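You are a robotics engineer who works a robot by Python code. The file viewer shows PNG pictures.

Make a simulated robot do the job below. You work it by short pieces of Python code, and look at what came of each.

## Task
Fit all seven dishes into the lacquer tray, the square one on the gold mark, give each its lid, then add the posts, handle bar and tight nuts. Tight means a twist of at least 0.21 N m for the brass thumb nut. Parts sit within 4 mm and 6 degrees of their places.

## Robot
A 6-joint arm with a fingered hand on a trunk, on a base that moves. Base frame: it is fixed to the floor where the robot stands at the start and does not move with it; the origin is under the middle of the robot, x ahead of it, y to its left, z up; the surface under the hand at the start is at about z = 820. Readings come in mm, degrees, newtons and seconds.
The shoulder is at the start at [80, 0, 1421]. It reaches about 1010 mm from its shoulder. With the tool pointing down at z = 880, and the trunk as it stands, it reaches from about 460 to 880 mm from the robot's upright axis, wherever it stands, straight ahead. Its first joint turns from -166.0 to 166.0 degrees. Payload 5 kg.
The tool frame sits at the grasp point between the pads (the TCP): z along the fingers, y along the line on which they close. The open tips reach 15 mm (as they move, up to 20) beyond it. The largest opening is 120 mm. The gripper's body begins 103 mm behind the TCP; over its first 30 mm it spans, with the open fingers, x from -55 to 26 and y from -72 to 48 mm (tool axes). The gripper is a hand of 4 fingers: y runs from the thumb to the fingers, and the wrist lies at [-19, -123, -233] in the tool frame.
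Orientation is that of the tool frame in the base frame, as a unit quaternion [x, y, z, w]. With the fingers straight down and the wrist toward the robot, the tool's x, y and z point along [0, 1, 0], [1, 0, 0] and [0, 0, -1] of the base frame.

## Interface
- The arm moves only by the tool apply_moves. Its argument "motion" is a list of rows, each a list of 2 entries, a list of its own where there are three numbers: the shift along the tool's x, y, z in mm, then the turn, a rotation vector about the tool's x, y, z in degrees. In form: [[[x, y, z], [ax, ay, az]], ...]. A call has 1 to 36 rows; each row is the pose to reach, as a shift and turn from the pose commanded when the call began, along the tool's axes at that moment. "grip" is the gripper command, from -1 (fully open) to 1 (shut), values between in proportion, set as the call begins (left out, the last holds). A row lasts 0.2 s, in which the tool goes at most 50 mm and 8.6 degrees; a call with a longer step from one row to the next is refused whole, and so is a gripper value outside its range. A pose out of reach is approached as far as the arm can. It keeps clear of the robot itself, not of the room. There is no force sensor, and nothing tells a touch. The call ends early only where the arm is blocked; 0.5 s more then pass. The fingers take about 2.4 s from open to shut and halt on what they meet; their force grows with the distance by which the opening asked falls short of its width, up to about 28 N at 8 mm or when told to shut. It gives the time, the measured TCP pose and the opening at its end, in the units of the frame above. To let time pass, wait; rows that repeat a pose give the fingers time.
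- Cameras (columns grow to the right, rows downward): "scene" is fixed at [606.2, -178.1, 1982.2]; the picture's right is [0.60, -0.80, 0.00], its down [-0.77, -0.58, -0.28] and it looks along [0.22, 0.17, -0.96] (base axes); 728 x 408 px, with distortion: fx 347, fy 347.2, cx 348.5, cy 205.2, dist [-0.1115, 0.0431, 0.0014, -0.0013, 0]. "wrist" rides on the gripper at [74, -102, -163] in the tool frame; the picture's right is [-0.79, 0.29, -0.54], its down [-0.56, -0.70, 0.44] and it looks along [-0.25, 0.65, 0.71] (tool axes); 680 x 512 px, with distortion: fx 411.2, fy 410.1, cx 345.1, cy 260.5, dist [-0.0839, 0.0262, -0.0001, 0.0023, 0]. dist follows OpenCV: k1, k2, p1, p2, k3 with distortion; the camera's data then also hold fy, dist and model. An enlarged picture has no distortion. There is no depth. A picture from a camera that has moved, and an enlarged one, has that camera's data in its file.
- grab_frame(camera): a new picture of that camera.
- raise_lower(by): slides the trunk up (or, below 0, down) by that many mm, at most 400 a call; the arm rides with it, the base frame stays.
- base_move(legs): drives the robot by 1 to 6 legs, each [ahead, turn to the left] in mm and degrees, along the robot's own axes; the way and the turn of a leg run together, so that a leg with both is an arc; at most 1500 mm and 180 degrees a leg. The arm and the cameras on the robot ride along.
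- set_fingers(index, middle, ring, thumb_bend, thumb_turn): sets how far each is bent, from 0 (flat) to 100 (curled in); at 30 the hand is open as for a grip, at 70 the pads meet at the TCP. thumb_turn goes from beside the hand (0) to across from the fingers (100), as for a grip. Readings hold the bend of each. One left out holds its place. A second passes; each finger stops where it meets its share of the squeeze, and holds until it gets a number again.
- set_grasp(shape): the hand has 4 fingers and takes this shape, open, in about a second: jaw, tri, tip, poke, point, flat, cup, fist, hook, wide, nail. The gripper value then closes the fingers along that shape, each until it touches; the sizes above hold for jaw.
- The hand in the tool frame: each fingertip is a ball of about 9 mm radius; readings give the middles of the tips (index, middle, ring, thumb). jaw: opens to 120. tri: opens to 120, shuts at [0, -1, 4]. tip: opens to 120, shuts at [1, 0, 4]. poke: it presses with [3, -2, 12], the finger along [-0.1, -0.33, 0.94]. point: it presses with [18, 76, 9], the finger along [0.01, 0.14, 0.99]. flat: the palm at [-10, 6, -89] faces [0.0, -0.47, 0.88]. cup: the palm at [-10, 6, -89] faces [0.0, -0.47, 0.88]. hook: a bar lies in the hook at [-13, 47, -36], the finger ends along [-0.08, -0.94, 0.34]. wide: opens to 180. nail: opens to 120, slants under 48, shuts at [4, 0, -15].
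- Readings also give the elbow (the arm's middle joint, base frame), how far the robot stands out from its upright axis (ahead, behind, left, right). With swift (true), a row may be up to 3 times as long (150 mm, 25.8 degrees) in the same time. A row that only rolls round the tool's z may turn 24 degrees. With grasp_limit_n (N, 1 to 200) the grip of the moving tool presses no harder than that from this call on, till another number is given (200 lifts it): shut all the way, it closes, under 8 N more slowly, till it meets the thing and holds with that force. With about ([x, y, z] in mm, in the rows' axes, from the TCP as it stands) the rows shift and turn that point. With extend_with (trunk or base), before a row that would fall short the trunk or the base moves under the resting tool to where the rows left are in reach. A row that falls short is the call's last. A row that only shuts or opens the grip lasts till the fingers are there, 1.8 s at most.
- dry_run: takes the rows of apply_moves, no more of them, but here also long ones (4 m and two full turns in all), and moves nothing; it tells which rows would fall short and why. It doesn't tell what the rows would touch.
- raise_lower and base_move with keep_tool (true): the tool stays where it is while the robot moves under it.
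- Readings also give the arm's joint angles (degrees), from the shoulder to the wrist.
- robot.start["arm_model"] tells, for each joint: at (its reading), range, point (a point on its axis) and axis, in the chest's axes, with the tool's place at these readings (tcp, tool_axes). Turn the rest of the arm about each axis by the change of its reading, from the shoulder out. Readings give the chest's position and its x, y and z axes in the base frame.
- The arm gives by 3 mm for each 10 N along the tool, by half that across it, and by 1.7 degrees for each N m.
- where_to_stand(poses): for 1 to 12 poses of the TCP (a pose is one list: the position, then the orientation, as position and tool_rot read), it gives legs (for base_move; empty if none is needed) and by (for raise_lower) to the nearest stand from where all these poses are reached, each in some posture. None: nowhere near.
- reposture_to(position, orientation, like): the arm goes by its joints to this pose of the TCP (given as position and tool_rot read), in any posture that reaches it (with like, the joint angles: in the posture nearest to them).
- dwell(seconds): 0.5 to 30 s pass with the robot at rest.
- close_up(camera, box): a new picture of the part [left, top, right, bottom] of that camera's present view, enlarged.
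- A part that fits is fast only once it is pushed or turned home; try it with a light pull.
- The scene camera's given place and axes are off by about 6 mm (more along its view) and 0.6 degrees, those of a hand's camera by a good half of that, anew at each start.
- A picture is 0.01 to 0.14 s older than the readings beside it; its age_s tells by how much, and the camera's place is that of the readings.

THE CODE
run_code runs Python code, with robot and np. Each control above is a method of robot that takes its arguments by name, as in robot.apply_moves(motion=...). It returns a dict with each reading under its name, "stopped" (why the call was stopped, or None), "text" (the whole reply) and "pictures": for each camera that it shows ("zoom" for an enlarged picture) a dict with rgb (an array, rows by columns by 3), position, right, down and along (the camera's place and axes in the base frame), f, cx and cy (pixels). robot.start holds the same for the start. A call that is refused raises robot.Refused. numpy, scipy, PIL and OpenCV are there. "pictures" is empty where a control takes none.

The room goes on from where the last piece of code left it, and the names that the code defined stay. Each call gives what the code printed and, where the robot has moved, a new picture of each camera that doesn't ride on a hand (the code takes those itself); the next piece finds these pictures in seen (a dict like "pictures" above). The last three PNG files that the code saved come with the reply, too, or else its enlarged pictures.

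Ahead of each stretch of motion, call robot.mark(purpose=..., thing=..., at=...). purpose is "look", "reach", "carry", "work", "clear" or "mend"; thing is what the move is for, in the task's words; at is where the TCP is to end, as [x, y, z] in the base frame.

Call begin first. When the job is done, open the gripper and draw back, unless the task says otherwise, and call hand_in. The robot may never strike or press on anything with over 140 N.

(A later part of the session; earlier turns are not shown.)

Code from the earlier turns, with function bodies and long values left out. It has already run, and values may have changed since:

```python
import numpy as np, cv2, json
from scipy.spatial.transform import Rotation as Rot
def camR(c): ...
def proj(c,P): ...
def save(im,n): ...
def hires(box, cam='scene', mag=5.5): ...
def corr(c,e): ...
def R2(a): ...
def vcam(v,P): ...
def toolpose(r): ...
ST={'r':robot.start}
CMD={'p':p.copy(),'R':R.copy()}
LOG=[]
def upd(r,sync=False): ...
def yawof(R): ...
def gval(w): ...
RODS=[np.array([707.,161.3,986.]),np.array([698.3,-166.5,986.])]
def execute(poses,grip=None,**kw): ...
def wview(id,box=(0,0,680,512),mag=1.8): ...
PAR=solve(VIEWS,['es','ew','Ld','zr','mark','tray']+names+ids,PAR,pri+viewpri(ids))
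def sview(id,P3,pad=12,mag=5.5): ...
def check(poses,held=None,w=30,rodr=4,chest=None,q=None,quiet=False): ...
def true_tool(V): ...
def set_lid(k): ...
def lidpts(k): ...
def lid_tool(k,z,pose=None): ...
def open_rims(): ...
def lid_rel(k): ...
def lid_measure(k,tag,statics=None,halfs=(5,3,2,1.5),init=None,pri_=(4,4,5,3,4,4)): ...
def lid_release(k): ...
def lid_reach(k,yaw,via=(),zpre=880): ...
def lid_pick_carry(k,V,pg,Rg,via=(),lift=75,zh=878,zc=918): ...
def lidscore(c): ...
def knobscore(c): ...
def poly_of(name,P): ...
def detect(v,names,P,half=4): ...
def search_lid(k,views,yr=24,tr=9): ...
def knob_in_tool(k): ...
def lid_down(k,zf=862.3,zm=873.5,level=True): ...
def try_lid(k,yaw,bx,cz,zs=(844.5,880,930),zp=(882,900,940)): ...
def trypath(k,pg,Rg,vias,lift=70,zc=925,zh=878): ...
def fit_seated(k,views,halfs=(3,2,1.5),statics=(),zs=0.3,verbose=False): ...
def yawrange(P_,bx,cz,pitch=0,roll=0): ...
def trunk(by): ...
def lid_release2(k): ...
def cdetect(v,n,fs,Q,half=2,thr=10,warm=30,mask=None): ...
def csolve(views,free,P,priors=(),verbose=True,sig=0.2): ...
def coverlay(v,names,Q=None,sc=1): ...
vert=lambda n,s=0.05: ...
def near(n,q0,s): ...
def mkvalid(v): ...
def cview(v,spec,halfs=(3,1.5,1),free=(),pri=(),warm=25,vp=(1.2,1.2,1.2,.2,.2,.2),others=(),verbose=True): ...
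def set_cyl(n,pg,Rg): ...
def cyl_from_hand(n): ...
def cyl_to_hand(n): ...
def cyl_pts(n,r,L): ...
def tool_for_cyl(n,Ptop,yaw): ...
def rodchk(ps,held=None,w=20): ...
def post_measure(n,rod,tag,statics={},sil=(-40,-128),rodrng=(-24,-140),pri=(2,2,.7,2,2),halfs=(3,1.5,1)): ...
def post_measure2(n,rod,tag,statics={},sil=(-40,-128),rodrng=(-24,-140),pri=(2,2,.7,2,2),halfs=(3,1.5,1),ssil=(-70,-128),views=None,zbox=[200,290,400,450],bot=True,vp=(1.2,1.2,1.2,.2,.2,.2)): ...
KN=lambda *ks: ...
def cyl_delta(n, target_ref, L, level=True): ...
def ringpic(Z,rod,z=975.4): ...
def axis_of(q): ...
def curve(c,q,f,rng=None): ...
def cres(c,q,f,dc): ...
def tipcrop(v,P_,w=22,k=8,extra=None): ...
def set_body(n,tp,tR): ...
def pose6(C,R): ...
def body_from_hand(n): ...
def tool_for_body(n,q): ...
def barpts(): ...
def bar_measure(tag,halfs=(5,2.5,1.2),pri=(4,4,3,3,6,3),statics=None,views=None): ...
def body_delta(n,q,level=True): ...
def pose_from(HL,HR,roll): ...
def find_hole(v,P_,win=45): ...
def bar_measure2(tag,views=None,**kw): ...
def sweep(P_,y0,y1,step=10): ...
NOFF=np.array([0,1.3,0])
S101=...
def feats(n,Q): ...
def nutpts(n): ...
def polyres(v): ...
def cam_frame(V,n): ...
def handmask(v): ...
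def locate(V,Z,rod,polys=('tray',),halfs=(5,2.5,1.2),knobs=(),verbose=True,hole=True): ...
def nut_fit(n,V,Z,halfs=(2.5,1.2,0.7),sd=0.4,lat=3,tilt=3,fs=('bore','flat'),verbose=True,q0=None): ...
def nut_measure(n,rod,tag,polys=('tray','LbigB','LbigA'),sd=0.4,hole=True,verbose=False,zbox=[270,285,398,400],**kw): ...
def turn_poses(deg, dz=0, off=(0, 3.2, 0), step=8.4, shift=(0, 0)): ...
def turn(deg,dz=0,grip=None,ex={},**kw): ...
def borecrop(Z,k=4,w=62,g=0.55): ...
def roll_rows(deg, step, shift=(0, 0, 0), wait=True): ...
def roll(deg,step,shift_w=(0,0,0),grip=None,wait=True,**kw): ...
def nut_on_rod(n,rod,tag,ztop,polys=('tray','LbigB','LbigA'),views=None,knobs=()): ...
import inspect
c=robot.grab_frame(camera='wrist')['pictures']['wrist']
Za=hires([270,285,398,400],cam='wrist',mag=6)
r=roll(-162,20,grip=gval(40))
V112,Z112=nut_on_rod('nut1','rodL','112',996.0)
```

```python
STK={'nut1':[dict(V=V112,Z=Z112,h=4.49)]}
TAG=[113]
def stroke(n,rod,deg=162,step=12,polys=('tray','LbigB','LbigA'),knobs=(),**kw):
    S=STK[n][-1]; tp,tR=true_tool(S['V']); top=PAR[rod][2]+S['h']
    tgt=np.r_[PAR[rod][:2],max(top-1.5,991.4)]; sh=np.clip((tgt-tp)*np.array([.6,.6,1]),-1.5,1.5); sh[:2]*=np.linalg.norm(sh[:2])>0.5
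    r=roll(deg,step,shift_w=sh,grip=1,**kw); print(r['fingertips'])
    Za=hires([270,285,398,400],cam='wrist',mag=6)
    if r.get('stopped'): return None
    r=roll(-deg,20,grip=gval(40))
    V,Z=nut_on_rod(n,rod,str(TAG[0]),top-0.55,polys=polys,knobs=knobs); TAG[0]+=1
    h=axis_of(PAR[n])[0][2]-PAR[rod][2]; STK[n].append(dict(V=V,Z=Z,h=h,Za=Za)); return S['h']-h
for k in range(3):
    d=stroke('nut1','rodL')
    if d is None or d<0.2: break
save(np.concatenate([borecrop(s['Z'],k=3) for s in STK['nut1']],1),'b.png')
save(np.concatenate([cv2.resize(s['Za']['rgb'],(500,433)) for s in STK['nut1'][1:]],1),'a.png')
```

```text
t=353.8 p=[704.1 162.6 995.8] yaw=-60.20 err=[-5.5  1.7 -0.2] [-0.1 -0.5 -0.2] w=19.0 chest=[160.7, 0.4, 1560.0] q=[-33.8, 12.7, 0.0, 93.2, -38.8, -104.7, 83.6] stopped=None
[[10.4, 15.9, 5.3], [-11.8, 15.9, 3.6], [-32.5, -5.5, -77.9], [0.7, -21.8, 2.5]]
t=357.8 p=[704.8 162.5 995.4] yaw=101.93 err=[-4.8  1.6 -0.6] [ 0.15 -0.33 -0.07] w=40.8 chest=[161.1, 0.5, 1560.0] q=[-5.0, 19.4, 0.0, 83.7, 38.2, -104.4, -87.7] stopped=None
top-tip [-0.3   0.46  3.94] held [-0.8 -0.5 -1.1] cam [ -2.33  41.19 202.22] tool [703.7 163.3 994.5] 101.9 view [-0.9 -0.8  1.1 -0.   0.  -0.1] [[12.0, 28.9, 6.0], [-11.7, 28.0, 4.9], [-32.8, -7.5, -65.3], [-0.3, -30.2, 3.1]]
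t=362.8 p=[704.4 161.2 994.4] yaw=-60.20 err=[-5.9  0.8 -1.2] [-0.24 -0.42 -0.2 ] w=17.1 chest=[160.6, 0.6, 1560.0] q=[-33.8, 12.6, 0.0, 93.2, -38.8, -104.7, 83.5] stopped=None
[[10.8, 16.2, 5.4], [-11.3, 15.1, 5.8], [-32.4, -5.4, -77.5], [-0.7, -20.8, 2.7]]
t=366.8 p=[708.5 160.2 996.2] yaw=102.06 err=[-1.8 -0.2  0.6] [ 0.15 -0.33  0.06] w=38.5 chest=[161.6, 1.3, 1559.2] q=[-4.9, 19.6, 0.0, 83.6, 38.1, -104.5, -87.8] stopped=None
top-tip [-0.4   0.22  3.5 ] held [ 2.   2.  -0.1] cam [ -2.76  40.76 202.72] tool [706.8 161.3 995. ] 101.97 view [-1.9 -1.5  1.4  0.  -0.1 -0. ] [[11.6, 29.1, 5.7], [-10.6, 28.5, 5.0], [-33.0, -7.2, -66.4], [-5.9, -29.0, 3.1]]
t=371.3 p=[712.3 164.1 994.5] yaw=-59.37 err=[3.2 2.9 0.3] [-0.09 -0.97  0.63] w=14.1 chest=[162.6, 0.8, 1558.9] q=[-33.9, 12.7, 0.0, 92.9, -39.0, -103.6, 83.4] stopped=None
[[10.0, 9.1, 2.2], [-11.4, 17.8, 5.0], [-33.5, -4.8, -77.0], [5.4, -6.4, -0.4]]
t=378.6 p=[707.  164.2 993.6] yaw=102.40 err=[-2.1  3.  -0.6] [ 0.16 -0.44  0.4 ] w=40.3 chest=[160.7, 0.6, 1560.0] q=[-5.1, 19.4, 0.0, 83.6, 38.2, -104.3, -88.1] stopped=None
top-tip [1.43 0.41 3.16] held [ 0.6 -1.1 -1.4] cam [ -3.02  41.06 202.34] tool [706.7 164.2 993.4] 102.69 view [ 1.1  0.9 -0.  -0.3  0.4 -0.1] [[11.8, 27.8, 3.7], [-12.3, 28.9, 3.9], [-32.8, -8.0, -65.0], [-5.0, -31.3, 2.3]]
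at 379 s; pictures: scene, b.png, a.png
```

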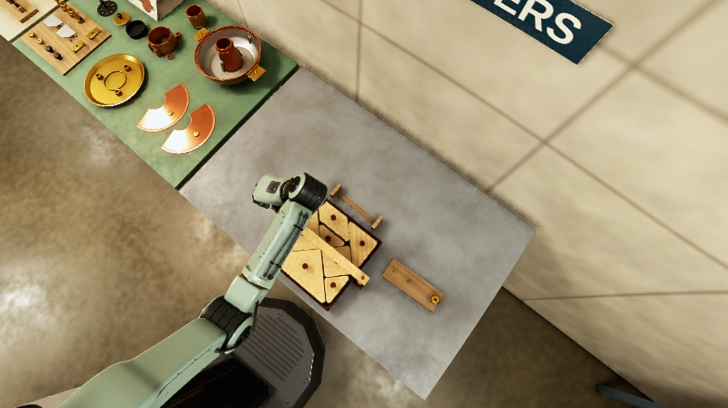

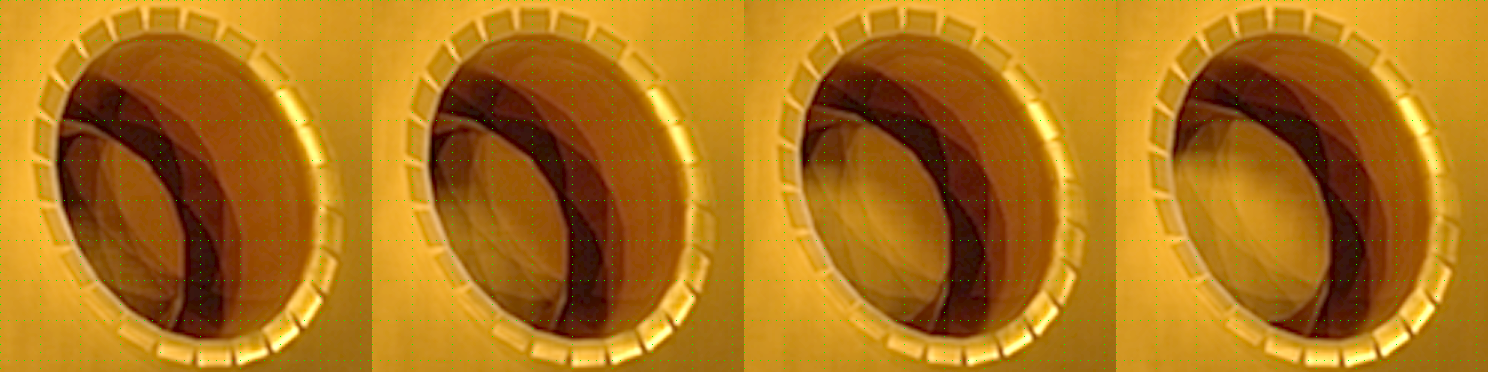

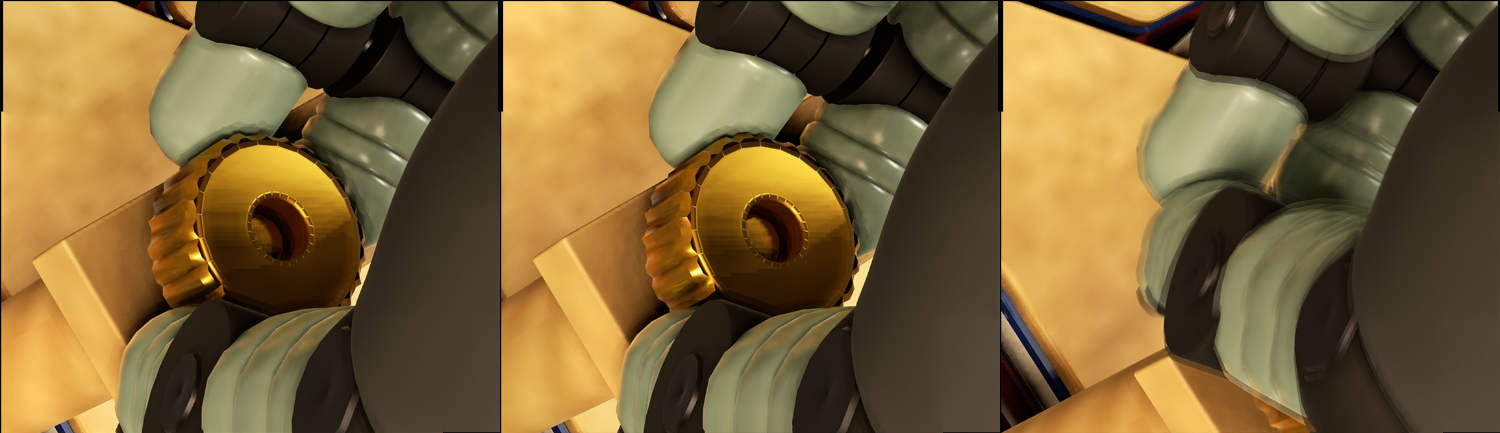

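```python
print(S101['c']['rgb'].shape,S101['c']['f'],S101['c']['cx'],S101['c']['cy'])
V=STK['nut1'][-1]['V']; Z=STK['nut1'][-1]['Z']
save(V['c']['rgb'],'a.png'); save(coverlay(Z,['nut1','bar'],sc=1.2),'b.png')
print(ST['r']['text'])
```

```text
(737, 747, 3) 1879.05 517.0587620018238 108.87582585751979
time_s: 378.6
position: [707.0, 164.2, 993.6]
tool_rot: [-0.108, 0.994, 0.001, 0.004]
width: 40.3
shape: tri
bend: [57.0, 57.0, 95.0, 56.0, 100.0]
fingertips: [[11.8, 27.8, 3.7], [-12.3, 28.9, 3.9], [-32.8, -8.0, -65.0], [-5.0, -31.3, 2.3]]
joint angles: [-5.1, 19.4, 0.0, 83.6, 38.2, -104.3, -88.1]
elbow: [412.7, 14.5, 1190.6]
joints allow a turn about the tool's z of: [180.0, -20.0]
trunk travel left (down, up): [-840.0, 0.0]
robot x, y, heading: [163.0, -4.0, 0.1]
stands out: [642.0, 296.0, 338.0, 338.0]
chest position: [160.7, 0.6, 1560.0]
chest axes: [[1.0, 0.0014, -0.0012], [-0.0014, 1.0, -0.0002], [0.0012, 0.0002, 1.0]]
at 379 s; pictures: a.png, b.png
```

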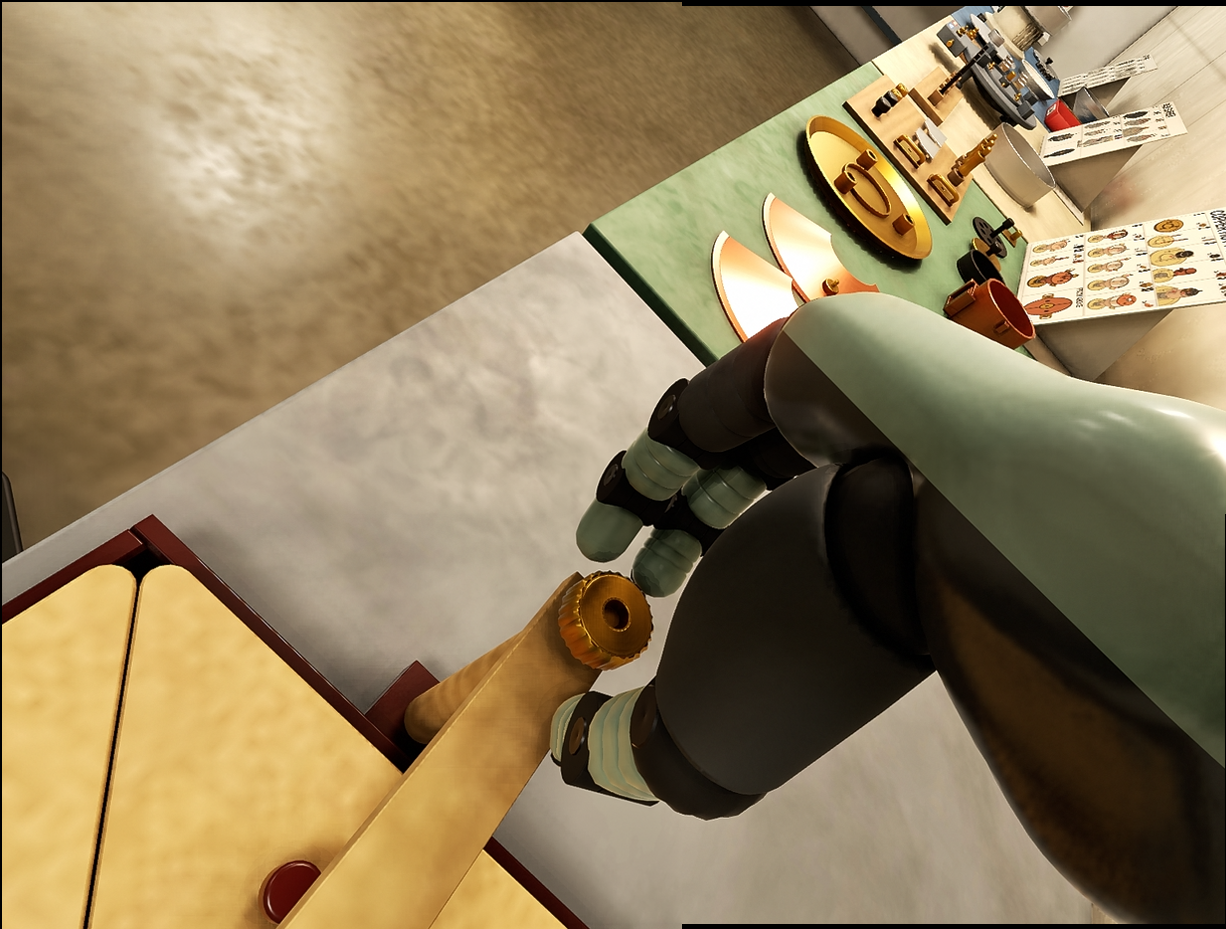

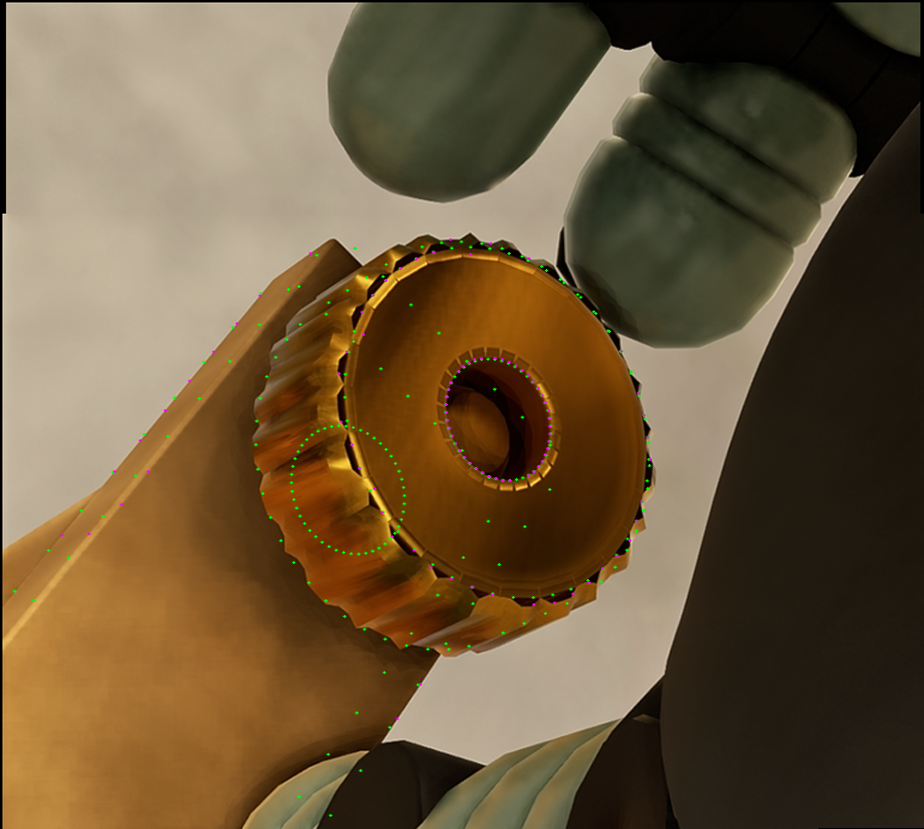

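```python
ims=[s['V']['c']['rgb'][480:880,480:800] for s in STK['nut1']]
save(np.concatenate(ims,1),'a.png')
c0=S101['c']
P3=np.array([[540,-190,816],[860,-190,816],[540,190,816],[860,190,816],[700,-190,1000],[700,190,1000]],float)
S116=mkvalid(sview('vS116',P3))
c1=S116['c']; k=c0['f']/c1['f']; M=np.array([[k,0,c0['cx']-k*c1['cx']],[0,k,c0['cy']-k*c1['cy']]])
im1=cv2.warpAffine(c1['rgb'],M,c0['rgb'].shape[1::-1],flags=cv2.INTER_CUBIC)
g=lambda im:cv2.cvtColor(im,cv2.COLOR_RGB2GRAY)
save(np.concatenate([im1,np.dstack([g(c0['rgb']),g(im1),g(im1)])],1),'b.png')
```

```text
at 379 s; pictures: a.png, b.png
```

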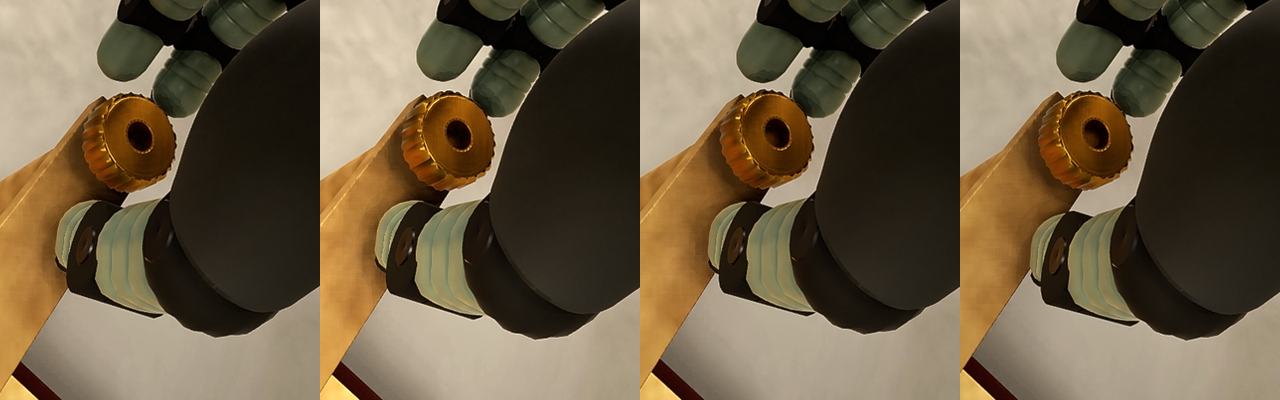

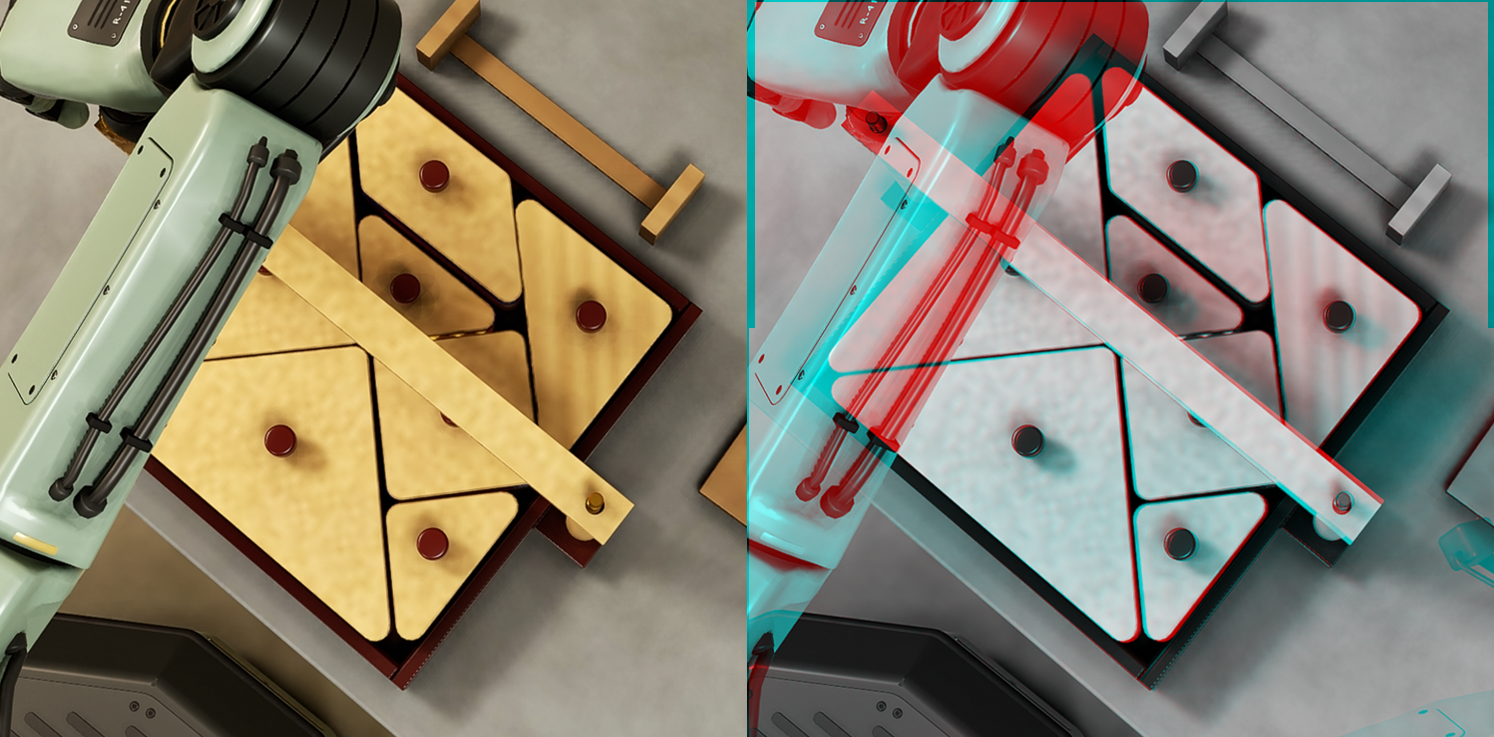

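```python
Zt=hires([270,345,400,450],cam='wrist',mag=6)
im=Zt['rgb'].copy(); im=(255*(im/255.)**0.7).astype(np.uint8)
p,R=toolpose(ST['r']); c=corr(Zt,PAR['ew'])
th=np.array(ST['r']['fingertips'][3]); 
for dz,rad in ((0,9),(6.4,6.4),(9,.1)):
    P=np.array([p+R@(th+[rad*np.cos(a),rad*np.sin(a),dz]) for a in np.linspace(0,6.28,40)])
    for u in proj(c,P): cv2.circle(im,tuple(u.round().astype(int).tolist()),1,(255,0,0),-1)
save(cv2.resize(im,None,fx=1.4,fy=1.4),'a.png')
Zs=hires([250,170,310,230],mag=6)
save(cv2.resize(Zs['rgb'],None,fx=2,fy=2),'b.png')
```

```text
at 379 s; pictures: a.png, b.png
```

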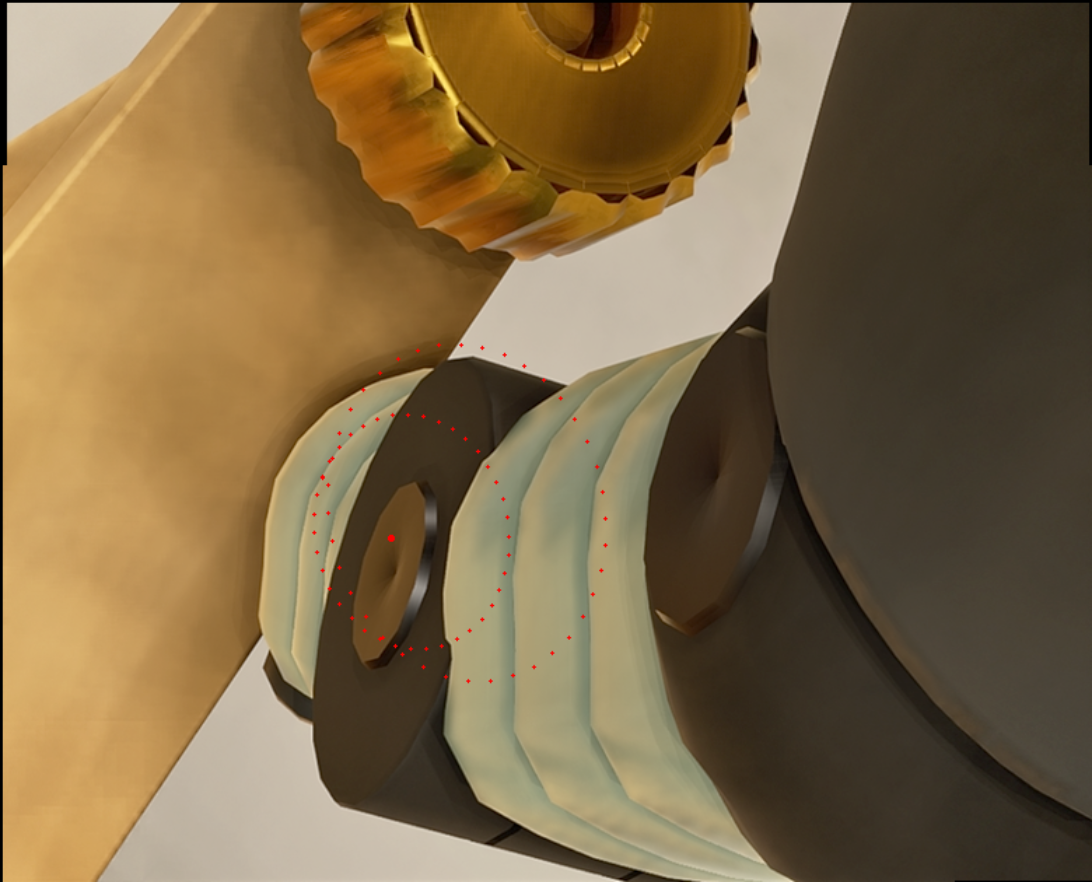

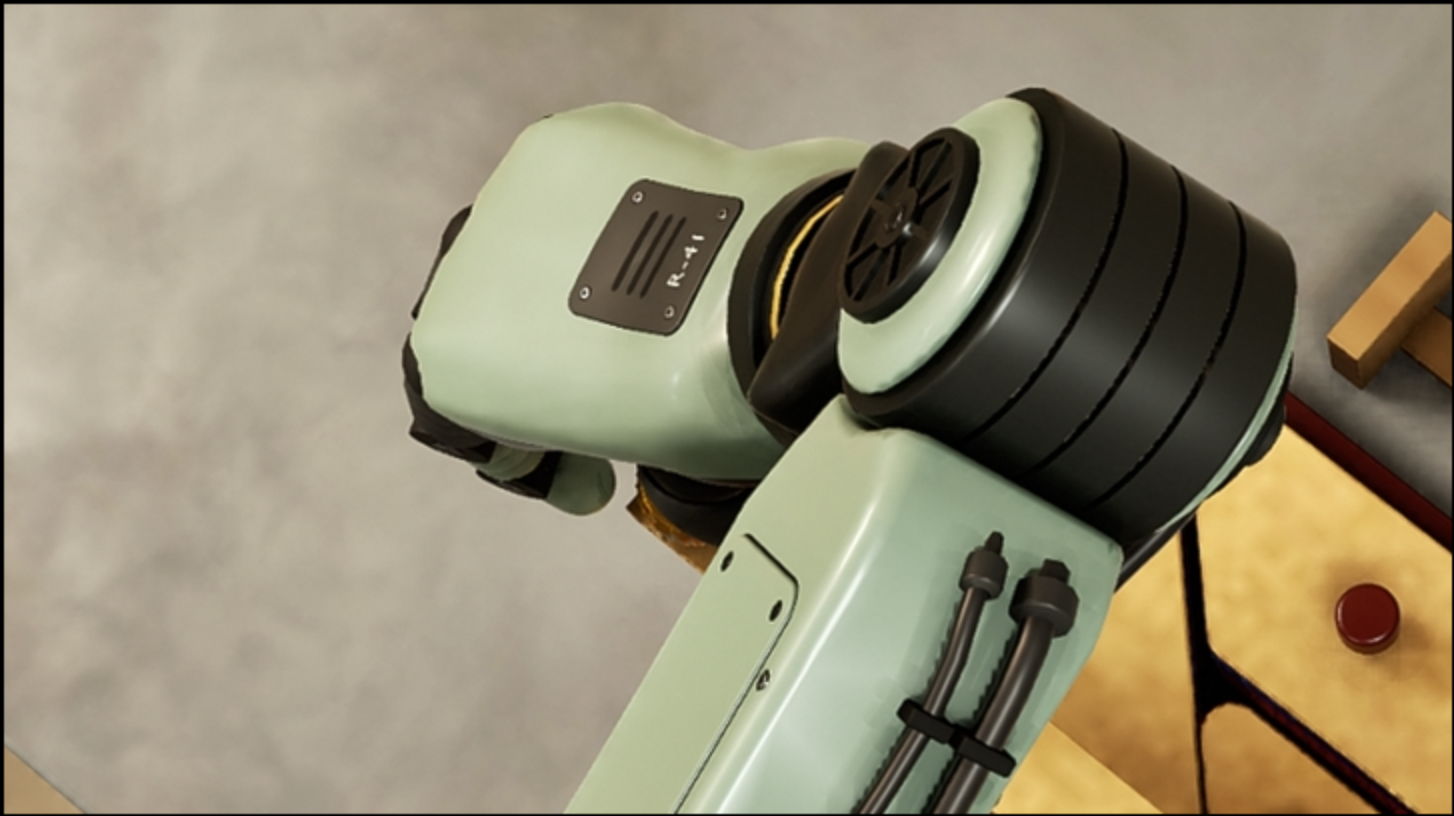

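```python
robot.mark(purpose='mend',thing='brass thumb nut',at=[704,163,997])
r=execute([(CMD['p']+[-0.5,0,3.0],CMD['R'])])
print(r['fingertips'],r['bend'])
V,Z=nut_on_rod('nut1','rodL','117',994.7); V117,Z117=V,Z
ims=[s['c']['rgb'][480:880,480:800] for s in (STK['nut1'][0]['V'],STK['nut1'][-1]['V'],V)]
save(cv2.resize(np.concatenate(ims,1),None,fx=1.5,fy=1.5),'a.png')
```

```text
t=380.1 p=[707.1 162.  995.9] yaw=102.17 err=[-1.5  0.8 -1.3] [0.   0.   0.17] w=40.7 chest=[160.5, 0.2, 1559.3] q=[-5.0, 19.6, 0.0, 83.6, 38.2, -104.5, -87.5] stopped=None
[[11.8, 27.8, 3.7], [-12.3, 28.9, 3.9], [-32.8, -8.0, -65.0], [0.2, -29.2, 2.9]] [57.0, 57.0, 95.0, 56.0, 100.0]
top-tip [1.2  0.45 3.34] held [-0.4  0.9  0.7] cam [ -2.76  42.53 204.29] tool [705.9 162.  995.6] 102.57 view [ 0.2  0.1 -0.1 -0.3  0.4  0.1] [[11.8, 27.8, 3.7], [-12.3, 28.9, 3.9], [-32.8, -8.0, -65.0], [0.2, -29.2, 2.9]]
at 380 s; pictures: scene, a.png
```

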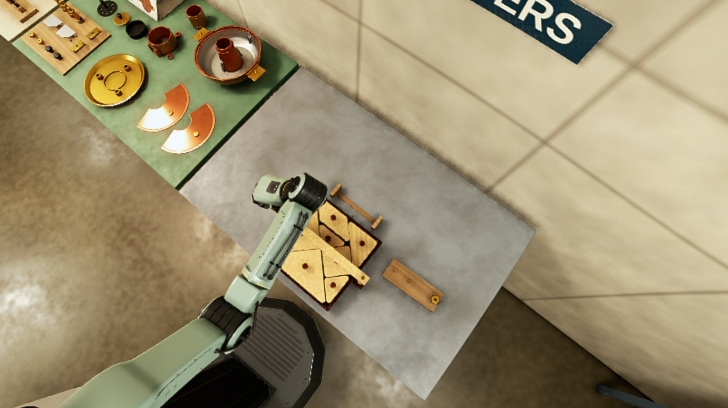

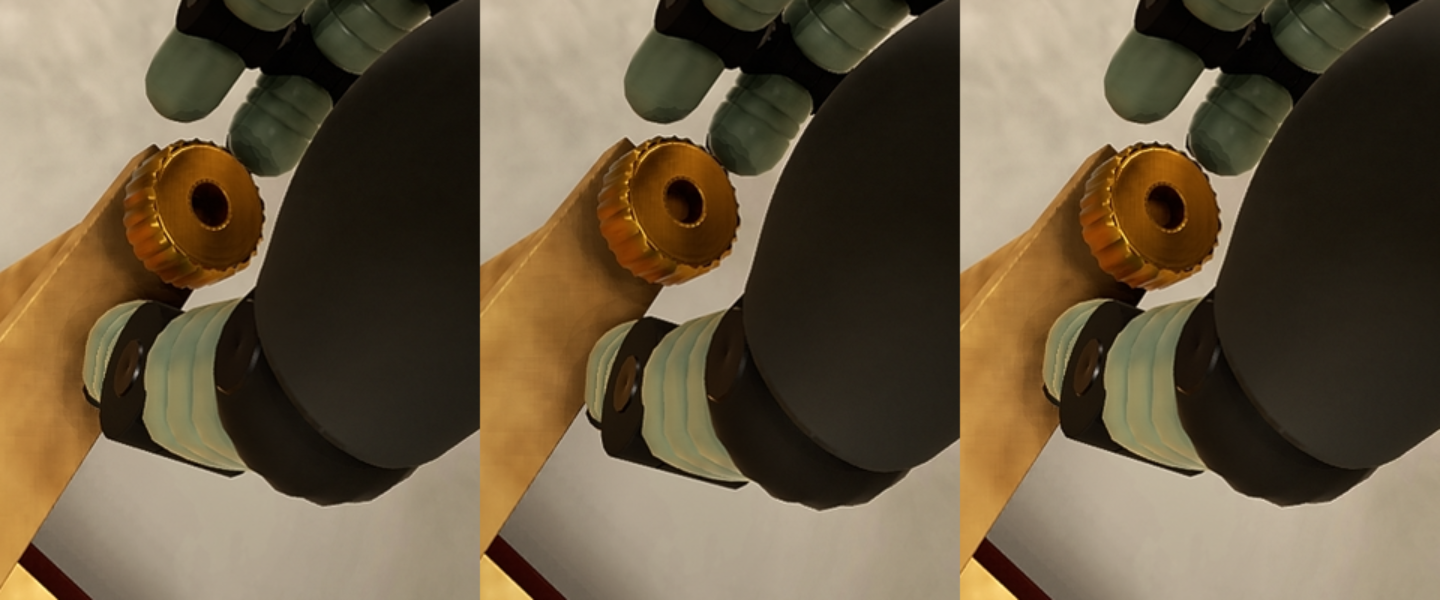

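```python
for s in STK['nut1']+[dict(V=V117)]:
    V=s['V']; p,R=toolpose(V['r']); c=V['c']
    print((R.T@(np.array(c['position'])-p)).round(1), (R.T@np.array(c['along'])).round(3))
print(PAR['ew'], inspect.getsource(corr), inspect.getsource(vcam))
Zt=hires([300,255,410,345],cam='wrist',mag=6)
im=Zt['rgb'].copy(); im=(255*(im/255.)**0.6).astype(np.uint8)
c=corr(Zt,PAR['ew']); R=toolpose(ST['r'])[1]; p=np.array(Zt['position'])-R@np.array([74,-102,-163.])
def ballring(c,C,r):
    d=C-c['position']; d/=np.linalg.norm(d); u=np.cross(d,[0,0,1]); u/=np.linalg.norm(u); v=np.cross(d,u)
    return np.array([C+r*(np.cos(a)*u+np.sin(a)*v) for a in np.linspace(0,6.28,50)])
for th in ([11.7,29,5],[-11.7,29,4.7]):
    for u in proj(c,ballring(c,p+R@np.array(th),9)): cv2.circle(im,tuple(u.round().astype(int).tolist()),1,(255,0,0),-1)
    for u in proj(c,[p+R@(np.array(th)+[0,0,k]) for k in range(0,18,2)]): cv2.circle(im,tuple(u.round().astype(int).tolist()),2,(255,255,0),-1)
save(cv2.resize(im,None,fx=1.5,fy=1.5),'a.png')
```

```text
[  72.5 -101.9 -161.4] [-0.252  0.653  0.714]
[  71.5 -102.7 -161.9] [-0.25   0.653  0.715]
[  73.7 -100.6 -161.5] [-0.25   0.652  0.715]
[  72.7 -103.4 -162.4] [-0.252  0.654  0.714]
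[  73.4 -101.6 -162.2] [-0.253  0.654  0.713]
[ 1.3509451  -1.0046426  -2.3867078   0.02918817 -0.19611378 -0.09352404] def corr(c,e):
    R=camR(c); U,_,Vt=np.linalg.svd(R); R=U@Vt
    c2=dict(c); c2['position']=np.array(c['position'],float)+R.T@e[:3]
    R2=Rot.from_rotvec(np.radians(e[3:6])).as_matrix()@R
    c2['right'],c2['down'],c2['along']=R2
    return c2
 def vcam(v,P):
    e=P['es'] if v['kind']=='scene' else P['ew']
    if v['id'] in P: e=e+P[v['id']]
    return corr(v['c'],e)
at 380 s; pictures: a.png
```

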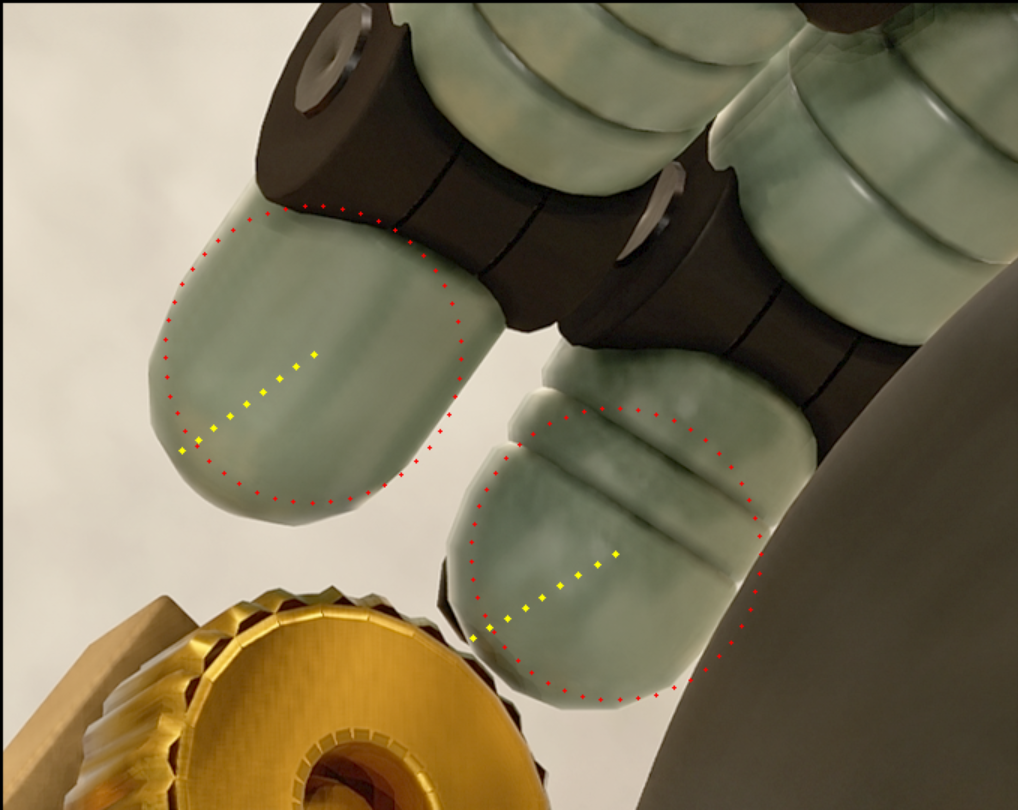

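```python
def ortho(v,z,x0=540,x1=860,y0=-200,y1=200,s=2):
    xs=np.arange(x0,x1,1/s); ys=np.arange(y0,y1,1/s); X,Y=np.meshgrid(xs,ys)
    uv=proj(vcam(v,PAR),np.c_[X.ravel(),Y.ravel(),np.full(X.size,z)]).astype(np.float32).reshape(*X.shape,2)
    return cv2.remap(v['c']['rgb'],uv[...,0],uv[...,1],cv2.INTER_CUBIC),X,Y
def patch_shift(va,vb,P,r=16,s=4):
    A=ortho(va,P[2],P[0]-r,P[0]+r,P[1]-r,P[1]+r,s)[0]; B=ortho(vb,P[2],P[0]-r-8,P[0]+r+8,P[1]-r-8,P[1]+r+8,s)[0]
    m=cv2.matchTemplate(B.astype(np.float32),A.astype(np.float32),cv2.TM_CCOEFF_NORMED); j,i=np.unravel_index(m.argmax(),m.shape)
    def sub(a,b,c): return 0.5*(a-c)/(a-2*b+c)
    di=sub(*m[j,i-1:i+2]) if 0<i<m.shape[1]-1 else 0; dj=sub(*m[j-1:j+2,i]) if 0<j<m.shape[0]-1 else 0
    return np.array([i+di,j+dj])/s-8,m.max()
def tray_shift(va,vb,pts,verbose=True):
    rows=[]
    for k,P in pts.items():
        d,q=patch_shift(va,vb,np.array(P[:3],float))
        if verbose: print(k,d.round(2),round(float(q),3))
        if q>0.9: rows.append((np.array(P[:2],float)-[700,0],d))
    A=np.concatenate([[[1,0,-p[1]],[0,1,p[0]]] for p,d in rows]); b=np.concatenate([d for p,d in rows]); x=np.linalg.lstsq(A,b,rcond=None)[0]
    print('shift',x[:2].round(2),'rot',np.degrees(x[2]).round(2),'res',np.abs(A@x-b).max().round(2)); return x
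TP={k:PAR[k] for k in('kn_par','kn_smB','kn_med','kn_smA','kn_bigA')}
TP['corner1']=[567,-127,860]; TP['corner2']=[826,-136,860]; TP['mid']=[698,2,865]; TP['mid2']=[632,-62,865]; TP['mid3']=[763,-62,865]
x=tray_shift(S101,S116,TP)
print(patch_shift(S101,S116,np.array([695.3,-168,975.1])), patch_shift(S101,S116,np.array([835+60,-90+20,826.])))
```

```text
kn_par [-1.06  1.39] 0.992
kn_smB [-1.24  1.59] 0.944
kn_med [-0.72  1.73] 0.921
kn_smA [-0.69  2.27] 0.951
kn_bigA [-0.06  2.04] 0.975
corner1 [-0.84  2.07] 0.987
corner2 [-0.74  1.41] 0.972
mid [-0.6   1.37] 0.9
mid2 [-0.61  1.84] 0.983
mid3 [-0.77  1.14] 0.99
shift [-0.61  1.7 ] rot -0.12 res 0.62
(array([-2.53237656,  0.09207263]), np.float32(0.90000814)) (array([0.0937646 , 0.03434465]), np.float32(0.9968077))
at 380 s; pictures: none, as the robot has not moved
```

```python
def shift_models(dx,dy,deg,names):
    Rz=R2(deg) if True else None
    a=np.radians(deg); M=np.array([[np.cos(a),-np.sin(a)],[np.sin(a),np.cos(a)]])
    for k in names:
        q=np.array(PAR[k],float); q[:2]=M@(q[:2]-[700,0])+[700+dx,dy]
        if k in('tray','mark') or k.startswith('L'): q[2]+=deg
        if k.startswith('bar'): q[5]+=deg
        PAR[k]=q
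ASM=['tray','mark','LbigA','LbigB','Lmed','LsmB','LsmA','Lsq','Lpar','rodL','rodR','postL','postR','bar','barF']+[k for k in PAR if k.startswith('kn_')]
PAR0={k:np.array(v).copy() for k,v in PAR.items()}
shift_models(-0.65,1.7,-0.12,ASM); RODS[0]=PAR['rodL'][:3].copy(); RODS[1]=PAR['rodR'][:3].copy()
# mean camera pose in the tool frame (noise-free)
vs=[v for k,v in globals().items() if k[0]=='V' and isinstance(v,dict) and v.get('kind')=='wrist' and 'r' in v]
cp=[];cr=[]
for v in vs:
    p,R=toolpose(v['r']); c=corr(v['c'],PAR['ew']); cp.append(R.T@(c['position']-p)); cr.append(R.T@camR(c).T)
cp=np.array(cp); CPT=np.median(cp,0); CRT=Rot.from_matrix(cr).mean().as_matrix(); print(len(vs),CPT.round(2),cp.std(0).round(2))
def held_cam(V,n): return CPT+CRT@cam_frame(V,n)[0]
def tool_cam(V):
    c=vcam(V,PAR); R=camR(c).T@CRT.T; return c['position']-R@CPT,R
V,Z=nut_on_rod('nut1','rodL','117',994.8,views=(V117,Z117)); print(held_cam(V,'nut1').round(2),tool_cam(V)[0].round(1))
for s in STK['nut1']: print(s['h'].__round__(2))
save(coverlay(Z,['nut1','bar'],sc=1.2),'b.png')
```

```text
107 [  73.96 -102.08 -165.43] [0.92 0.98 0.85]
top-tip [1.17 0.07 3.42] held [-0.4  0.9  0.6] cam [ -2.76  42.52 204.21] tool [705.6 163.4 995.6] 102.48 view [ 0.2 -0.6  0.8 -0.3  0.2  0. ] [[11.8, 27.8, 3.7], [-12.3, 28.9, 3.9], [-32.8, -8.0, -65.0], [0.2, -29.2, 2.9]]
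[0.33 0.79 0.44] [706.2 163.7 995.5]
4.49
3.94
3.5
3.16
at 380 s; pictures: b.png
```

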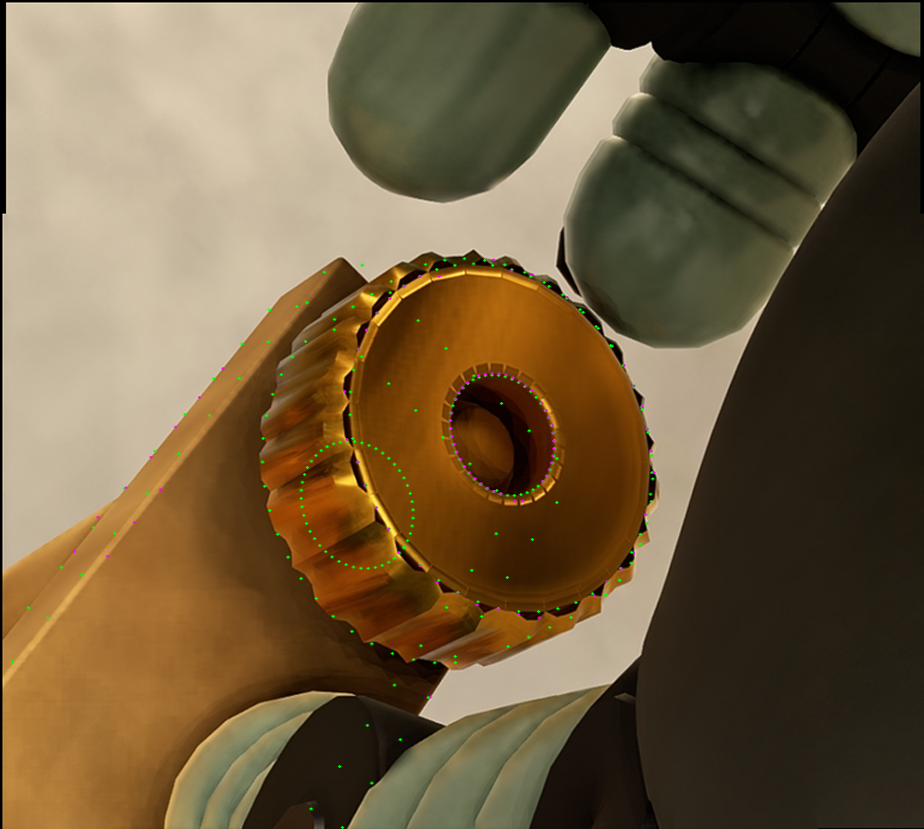

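```python
for k in('bar','barF'): PAR[k]=PAR[k]+np.array([-1.4,0,0,0,0,0])
V,Z=nut_on_rod('nut1','rodL','117',994.8,views=(V117,Z117))
STK['nut1'].append(dict(V=V,Z=Z,h=axis_of(PAR['nut1'])[0][2]-PAR['rodL'][2])); TAG[0]=118
ZB=[270,285,398,400]
def thumb_ok():
    f=ST['r']['fingertips']; return abs(f[3][0])<2.5 and abs(f[0][0]-11.7)<2.5 and abs(f[1][0]+11.7)<2.5
def stroke(n,rod,deg=162,step=12,polys=('tray','LbigB','LbigA'),knobs=(),sh=(0,0,0),**kw):
    S=STK[n][-1]; top=PAR[rod][2]+S['h']; assert thumb_ok()
    r=roll(deg,step,shift_w=sh,grip=1,**kw); print('  end',r['fingertips'])
    Za=hires(ZB,cam='wrist',mag=6); Va=robot.grab_frame(camera='wrist')['pictures']['wrist']
    f=r['fingertips']
    if r.get('stopped') or abs(f[3][0])>3 or r['width']<15.5: STK['last']=Za; return None
    r=roll(-deg,20,grip=gval(40))
    V,Z=nut_on_rod(n,rod,str(TAG[0]),top-0.55,polys=polys,knobs=knobs); TAG[0]+=1
    print('  nut in tool',held_cam(V,n).round(2),'tcp',tool_cam(V)[0].round(1))
    h=axis_of(PAR[n])[0][2]-PAR[rod][2]; STK[n].append(dict(V=V,Z=Z,h=h,Za=Za,Va=Va,tz=tool_cam(V)[0][2])); return S['h']-h
robot.mark(purpose='work',thing='brass thumb nut',at=[704.2,164.3,995.5])
for k in range(2):
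    d=stroke('nut1','rodL')
    if d is None or d<0.2 or STK['nut1'][-1]['tz']<994.6: break
save(np.concatenate([borecrop(s['Z'],k=3) for s in STK['nut1'][-4:]],1),'b.png')
save(np.concatenate([cv2.resize(s['Za']['rgb'],(600,520)) for s in STK['nut1'][-2:] if 'Za' in s],1),'a.png')
```

```text
top-tip [-0.39 -0.19  3.3 ] held [-0.1  0.4 -0.2] cam [ -2.74  42.33 203.24] tool [704.2 163.7 994.7] 102.51 view [-1.8 -1.8  1.5 -0.2  0.1  0.3] [[11.8, 27.8, 3.7], [-12.3, 28.9, 3.9], [-32.8, -8.0, -65.0], [0.2, -29.2, 2.9]]
t=384.7 p=[705.4 163.6 995.1] yaw=-60.09 err=[-3.2  2.4 -2.1] [-0.07 -0.61 -0.09] w=19.3 chest=[159.6, 1.0, 1561.1] q=[-33.8, 12.8, 0.0, 93.3, -38.7, -104.7, 83.5] stopped=None
  end [[10.4, 17.1, 3.7], [-11.7, 17.5, 3.1], [-33.4, -4.3, -78.0], [0.0, -20.0, 2.8]]
t=389.3 p=[705.9 161.3 993.6] yaw=102.06 err=[-2.7  0.1 -3.6] [-0.09 -0.24  0.06] w=40.9 chest=[159.4, 0.3, 1560.1] q=[-5.0, 19.4, 0.0, 83.9, 38.1, -104.5, -87.6] stopped=None
top-tip [-1.13 -0.04  2.88] held [ 0.3  0.6 -2.5] cam [ -1.69  42.61 203.53] tool [703.8 163.8 992. ] 102.44 view [-1.2 -1.4  2.5 -0.2  0.1  0.3] [[12.0, 28.2, 5.1], [-10.7, 29.4, 3.7], [-32.9, -7.2, -65.5], [0.2, -30.7, 2.4]]
  nut in tool [-0.39  0.59 -0.59] tcp [703.2 163.6 993.9]
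at 389 s; pictures: scene, b.png, a.png
```

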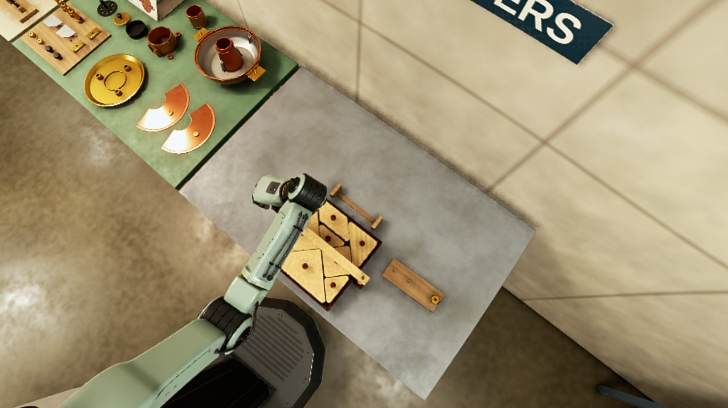

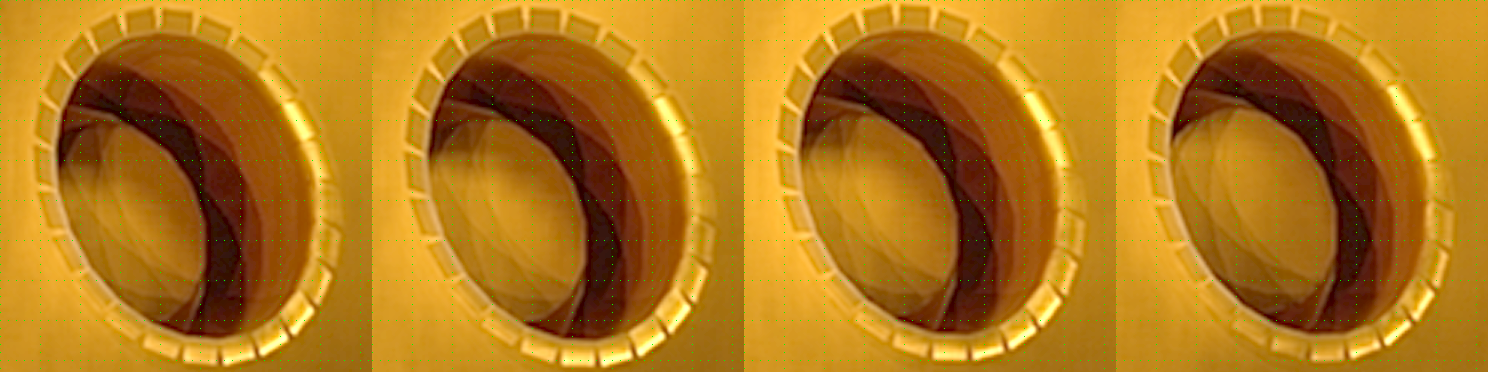

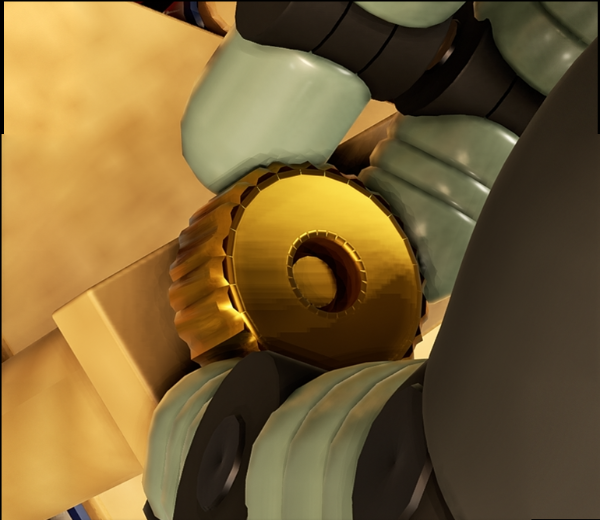

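```python
def roll2(deg,step,shift_w=(0,0,0),grip=None,nwait=3,**kw):
    # shift is made at once, while the fingers move
    sh=CMD['R'].T@np.array(shift_w,float); base=roll_rows(deg,step,(0,0,0),False)
    rows=[[[float(x) for x in sh],[0,0,0]]]*nwait+[[[float(x) for x in sh],r_[1]] for r_ in base]
    ps=[(CMD['p']+CMD['R']@np.array(r_[0]),CMD['R']@Rot.from_rotvec(r_[1],degrees=True).as_matrix()) for r_ in rows]
    e,cl,qs=check(ps,quiet=True); assert e<1 and qs[:,4].min()>-113.5,(e,qs[:,4].min())
    t=robot.dry_run(motion=rows)['text']; assert t.startswith('every row'),t
    if grip is not None: kw['grip']=grip
    r=robot.apply_moves(motion=rows,**kw); CMD['p'],CMD['R']=ps[-1][0].copy(),ps[-1][1].copy(); upd(r)
    if r.get('stopped'): print(r['text'])
    return r
def stroke(n,rod,deg=162,step=12,polys=('tray','LbigB','LbigA'),knobs=(),sh=(0,0,0),sh2=(0,0,0),**kw):
    S=STK[n][-1]; top=PAR[rod][2]+S['h']; assert thumb_ok()
    r=roll2(deg,step,sh,grip=1,nwait=4,**kw) if np.any(sh) else roll(deg,step,grip=1,**kw); print('  end',r['fingertips'])
    Za=hires(ZB,cam='wrist',mag=6); Va=wview('x')
    f=r['fingertips']
    if r.get('stopped') or abs(f[3][0])>3 or r['width']<15.5: STK['last']=(Za,Va); return None
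    r=roll(-deg,20,shift_w=sh2,grip=gval(40))
    V,Z=nut_on_rod(n,rod,str(TAG[0]),top-0.55,polys=polys,knobs=knobs); TAG[0]+=1
    print('  nut in tool',held_cam(V,n).round(2),'tcp',tool_cam(V)[0].round(1))
    h=axis_of(PAR[n])[0][2]-PAR[rod][2]; STK[n].append(dict(V=V,Z=Z,h=h,Za=Za,Va=Va,tz=tool_cam(V)[0][2])); return S['h']-h
d=stroke('nut1','rodL',sh=(0,0,1.2))
save(np.concatenate([borecrop(s['Z'],k=3) for s in STK['nut1'][-3:]],1),'b.png')
save(np.concatenate([cv2.resize(s['Za']['rgb'],(600,520)) for s in STK['nut1'][-2:] if 'Za' in s],1),'a.png')
```

```text
t=393.5 p=[705.5 163.2 998. ] yaw=-60.21 err=[-3.1  2.  -0.4] [-0.29 -0.67 -0.2 ] w=20.1 chest=[160.5, 0.8, 1559.1] q=[-34.0, 12.8, 0.0, 93.5, -38.9, -105.1, 83.5] stopped=None
  end [[11.1, 16.9, 3.6], [-10.9, 16.9, 4.2], [-33.1, -5.0, -77.6], [0.7, -19.4, 3.3]]
t=397.5 p=[705.  162.4 996.2] yaw=102.29 err=[-3.6  1.2 -2.2] [-0.07 -0.47  0.29] w=42.0 chest=[159.1, 0.4, 1560.2] q=[-5.1, 19.3, 0.0, 84.1, 38.1, -104.6, -87.7] stopped=None
top-tip [-1.14 -0.07  2.4 ] held [-0.7 -0.5  0.4] cam [ -3.    43.47 203.97] tool [702.6 164.6 994.4] 102.56 view [-1.8 -1.6  2.4 -0.1  0.   0.3] [[11.3, 27.6, 3.2], [-10.7, 29.4, 5.2], [-33.6, -7.4, -64.7], [-0.2, -29.6, 3.0]]
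  nut in tool [ 0.05 -0.1   0.82] tcp [703.4 164.3 994.8]
at 397 s; pictures: scene, b.png, a.png
```

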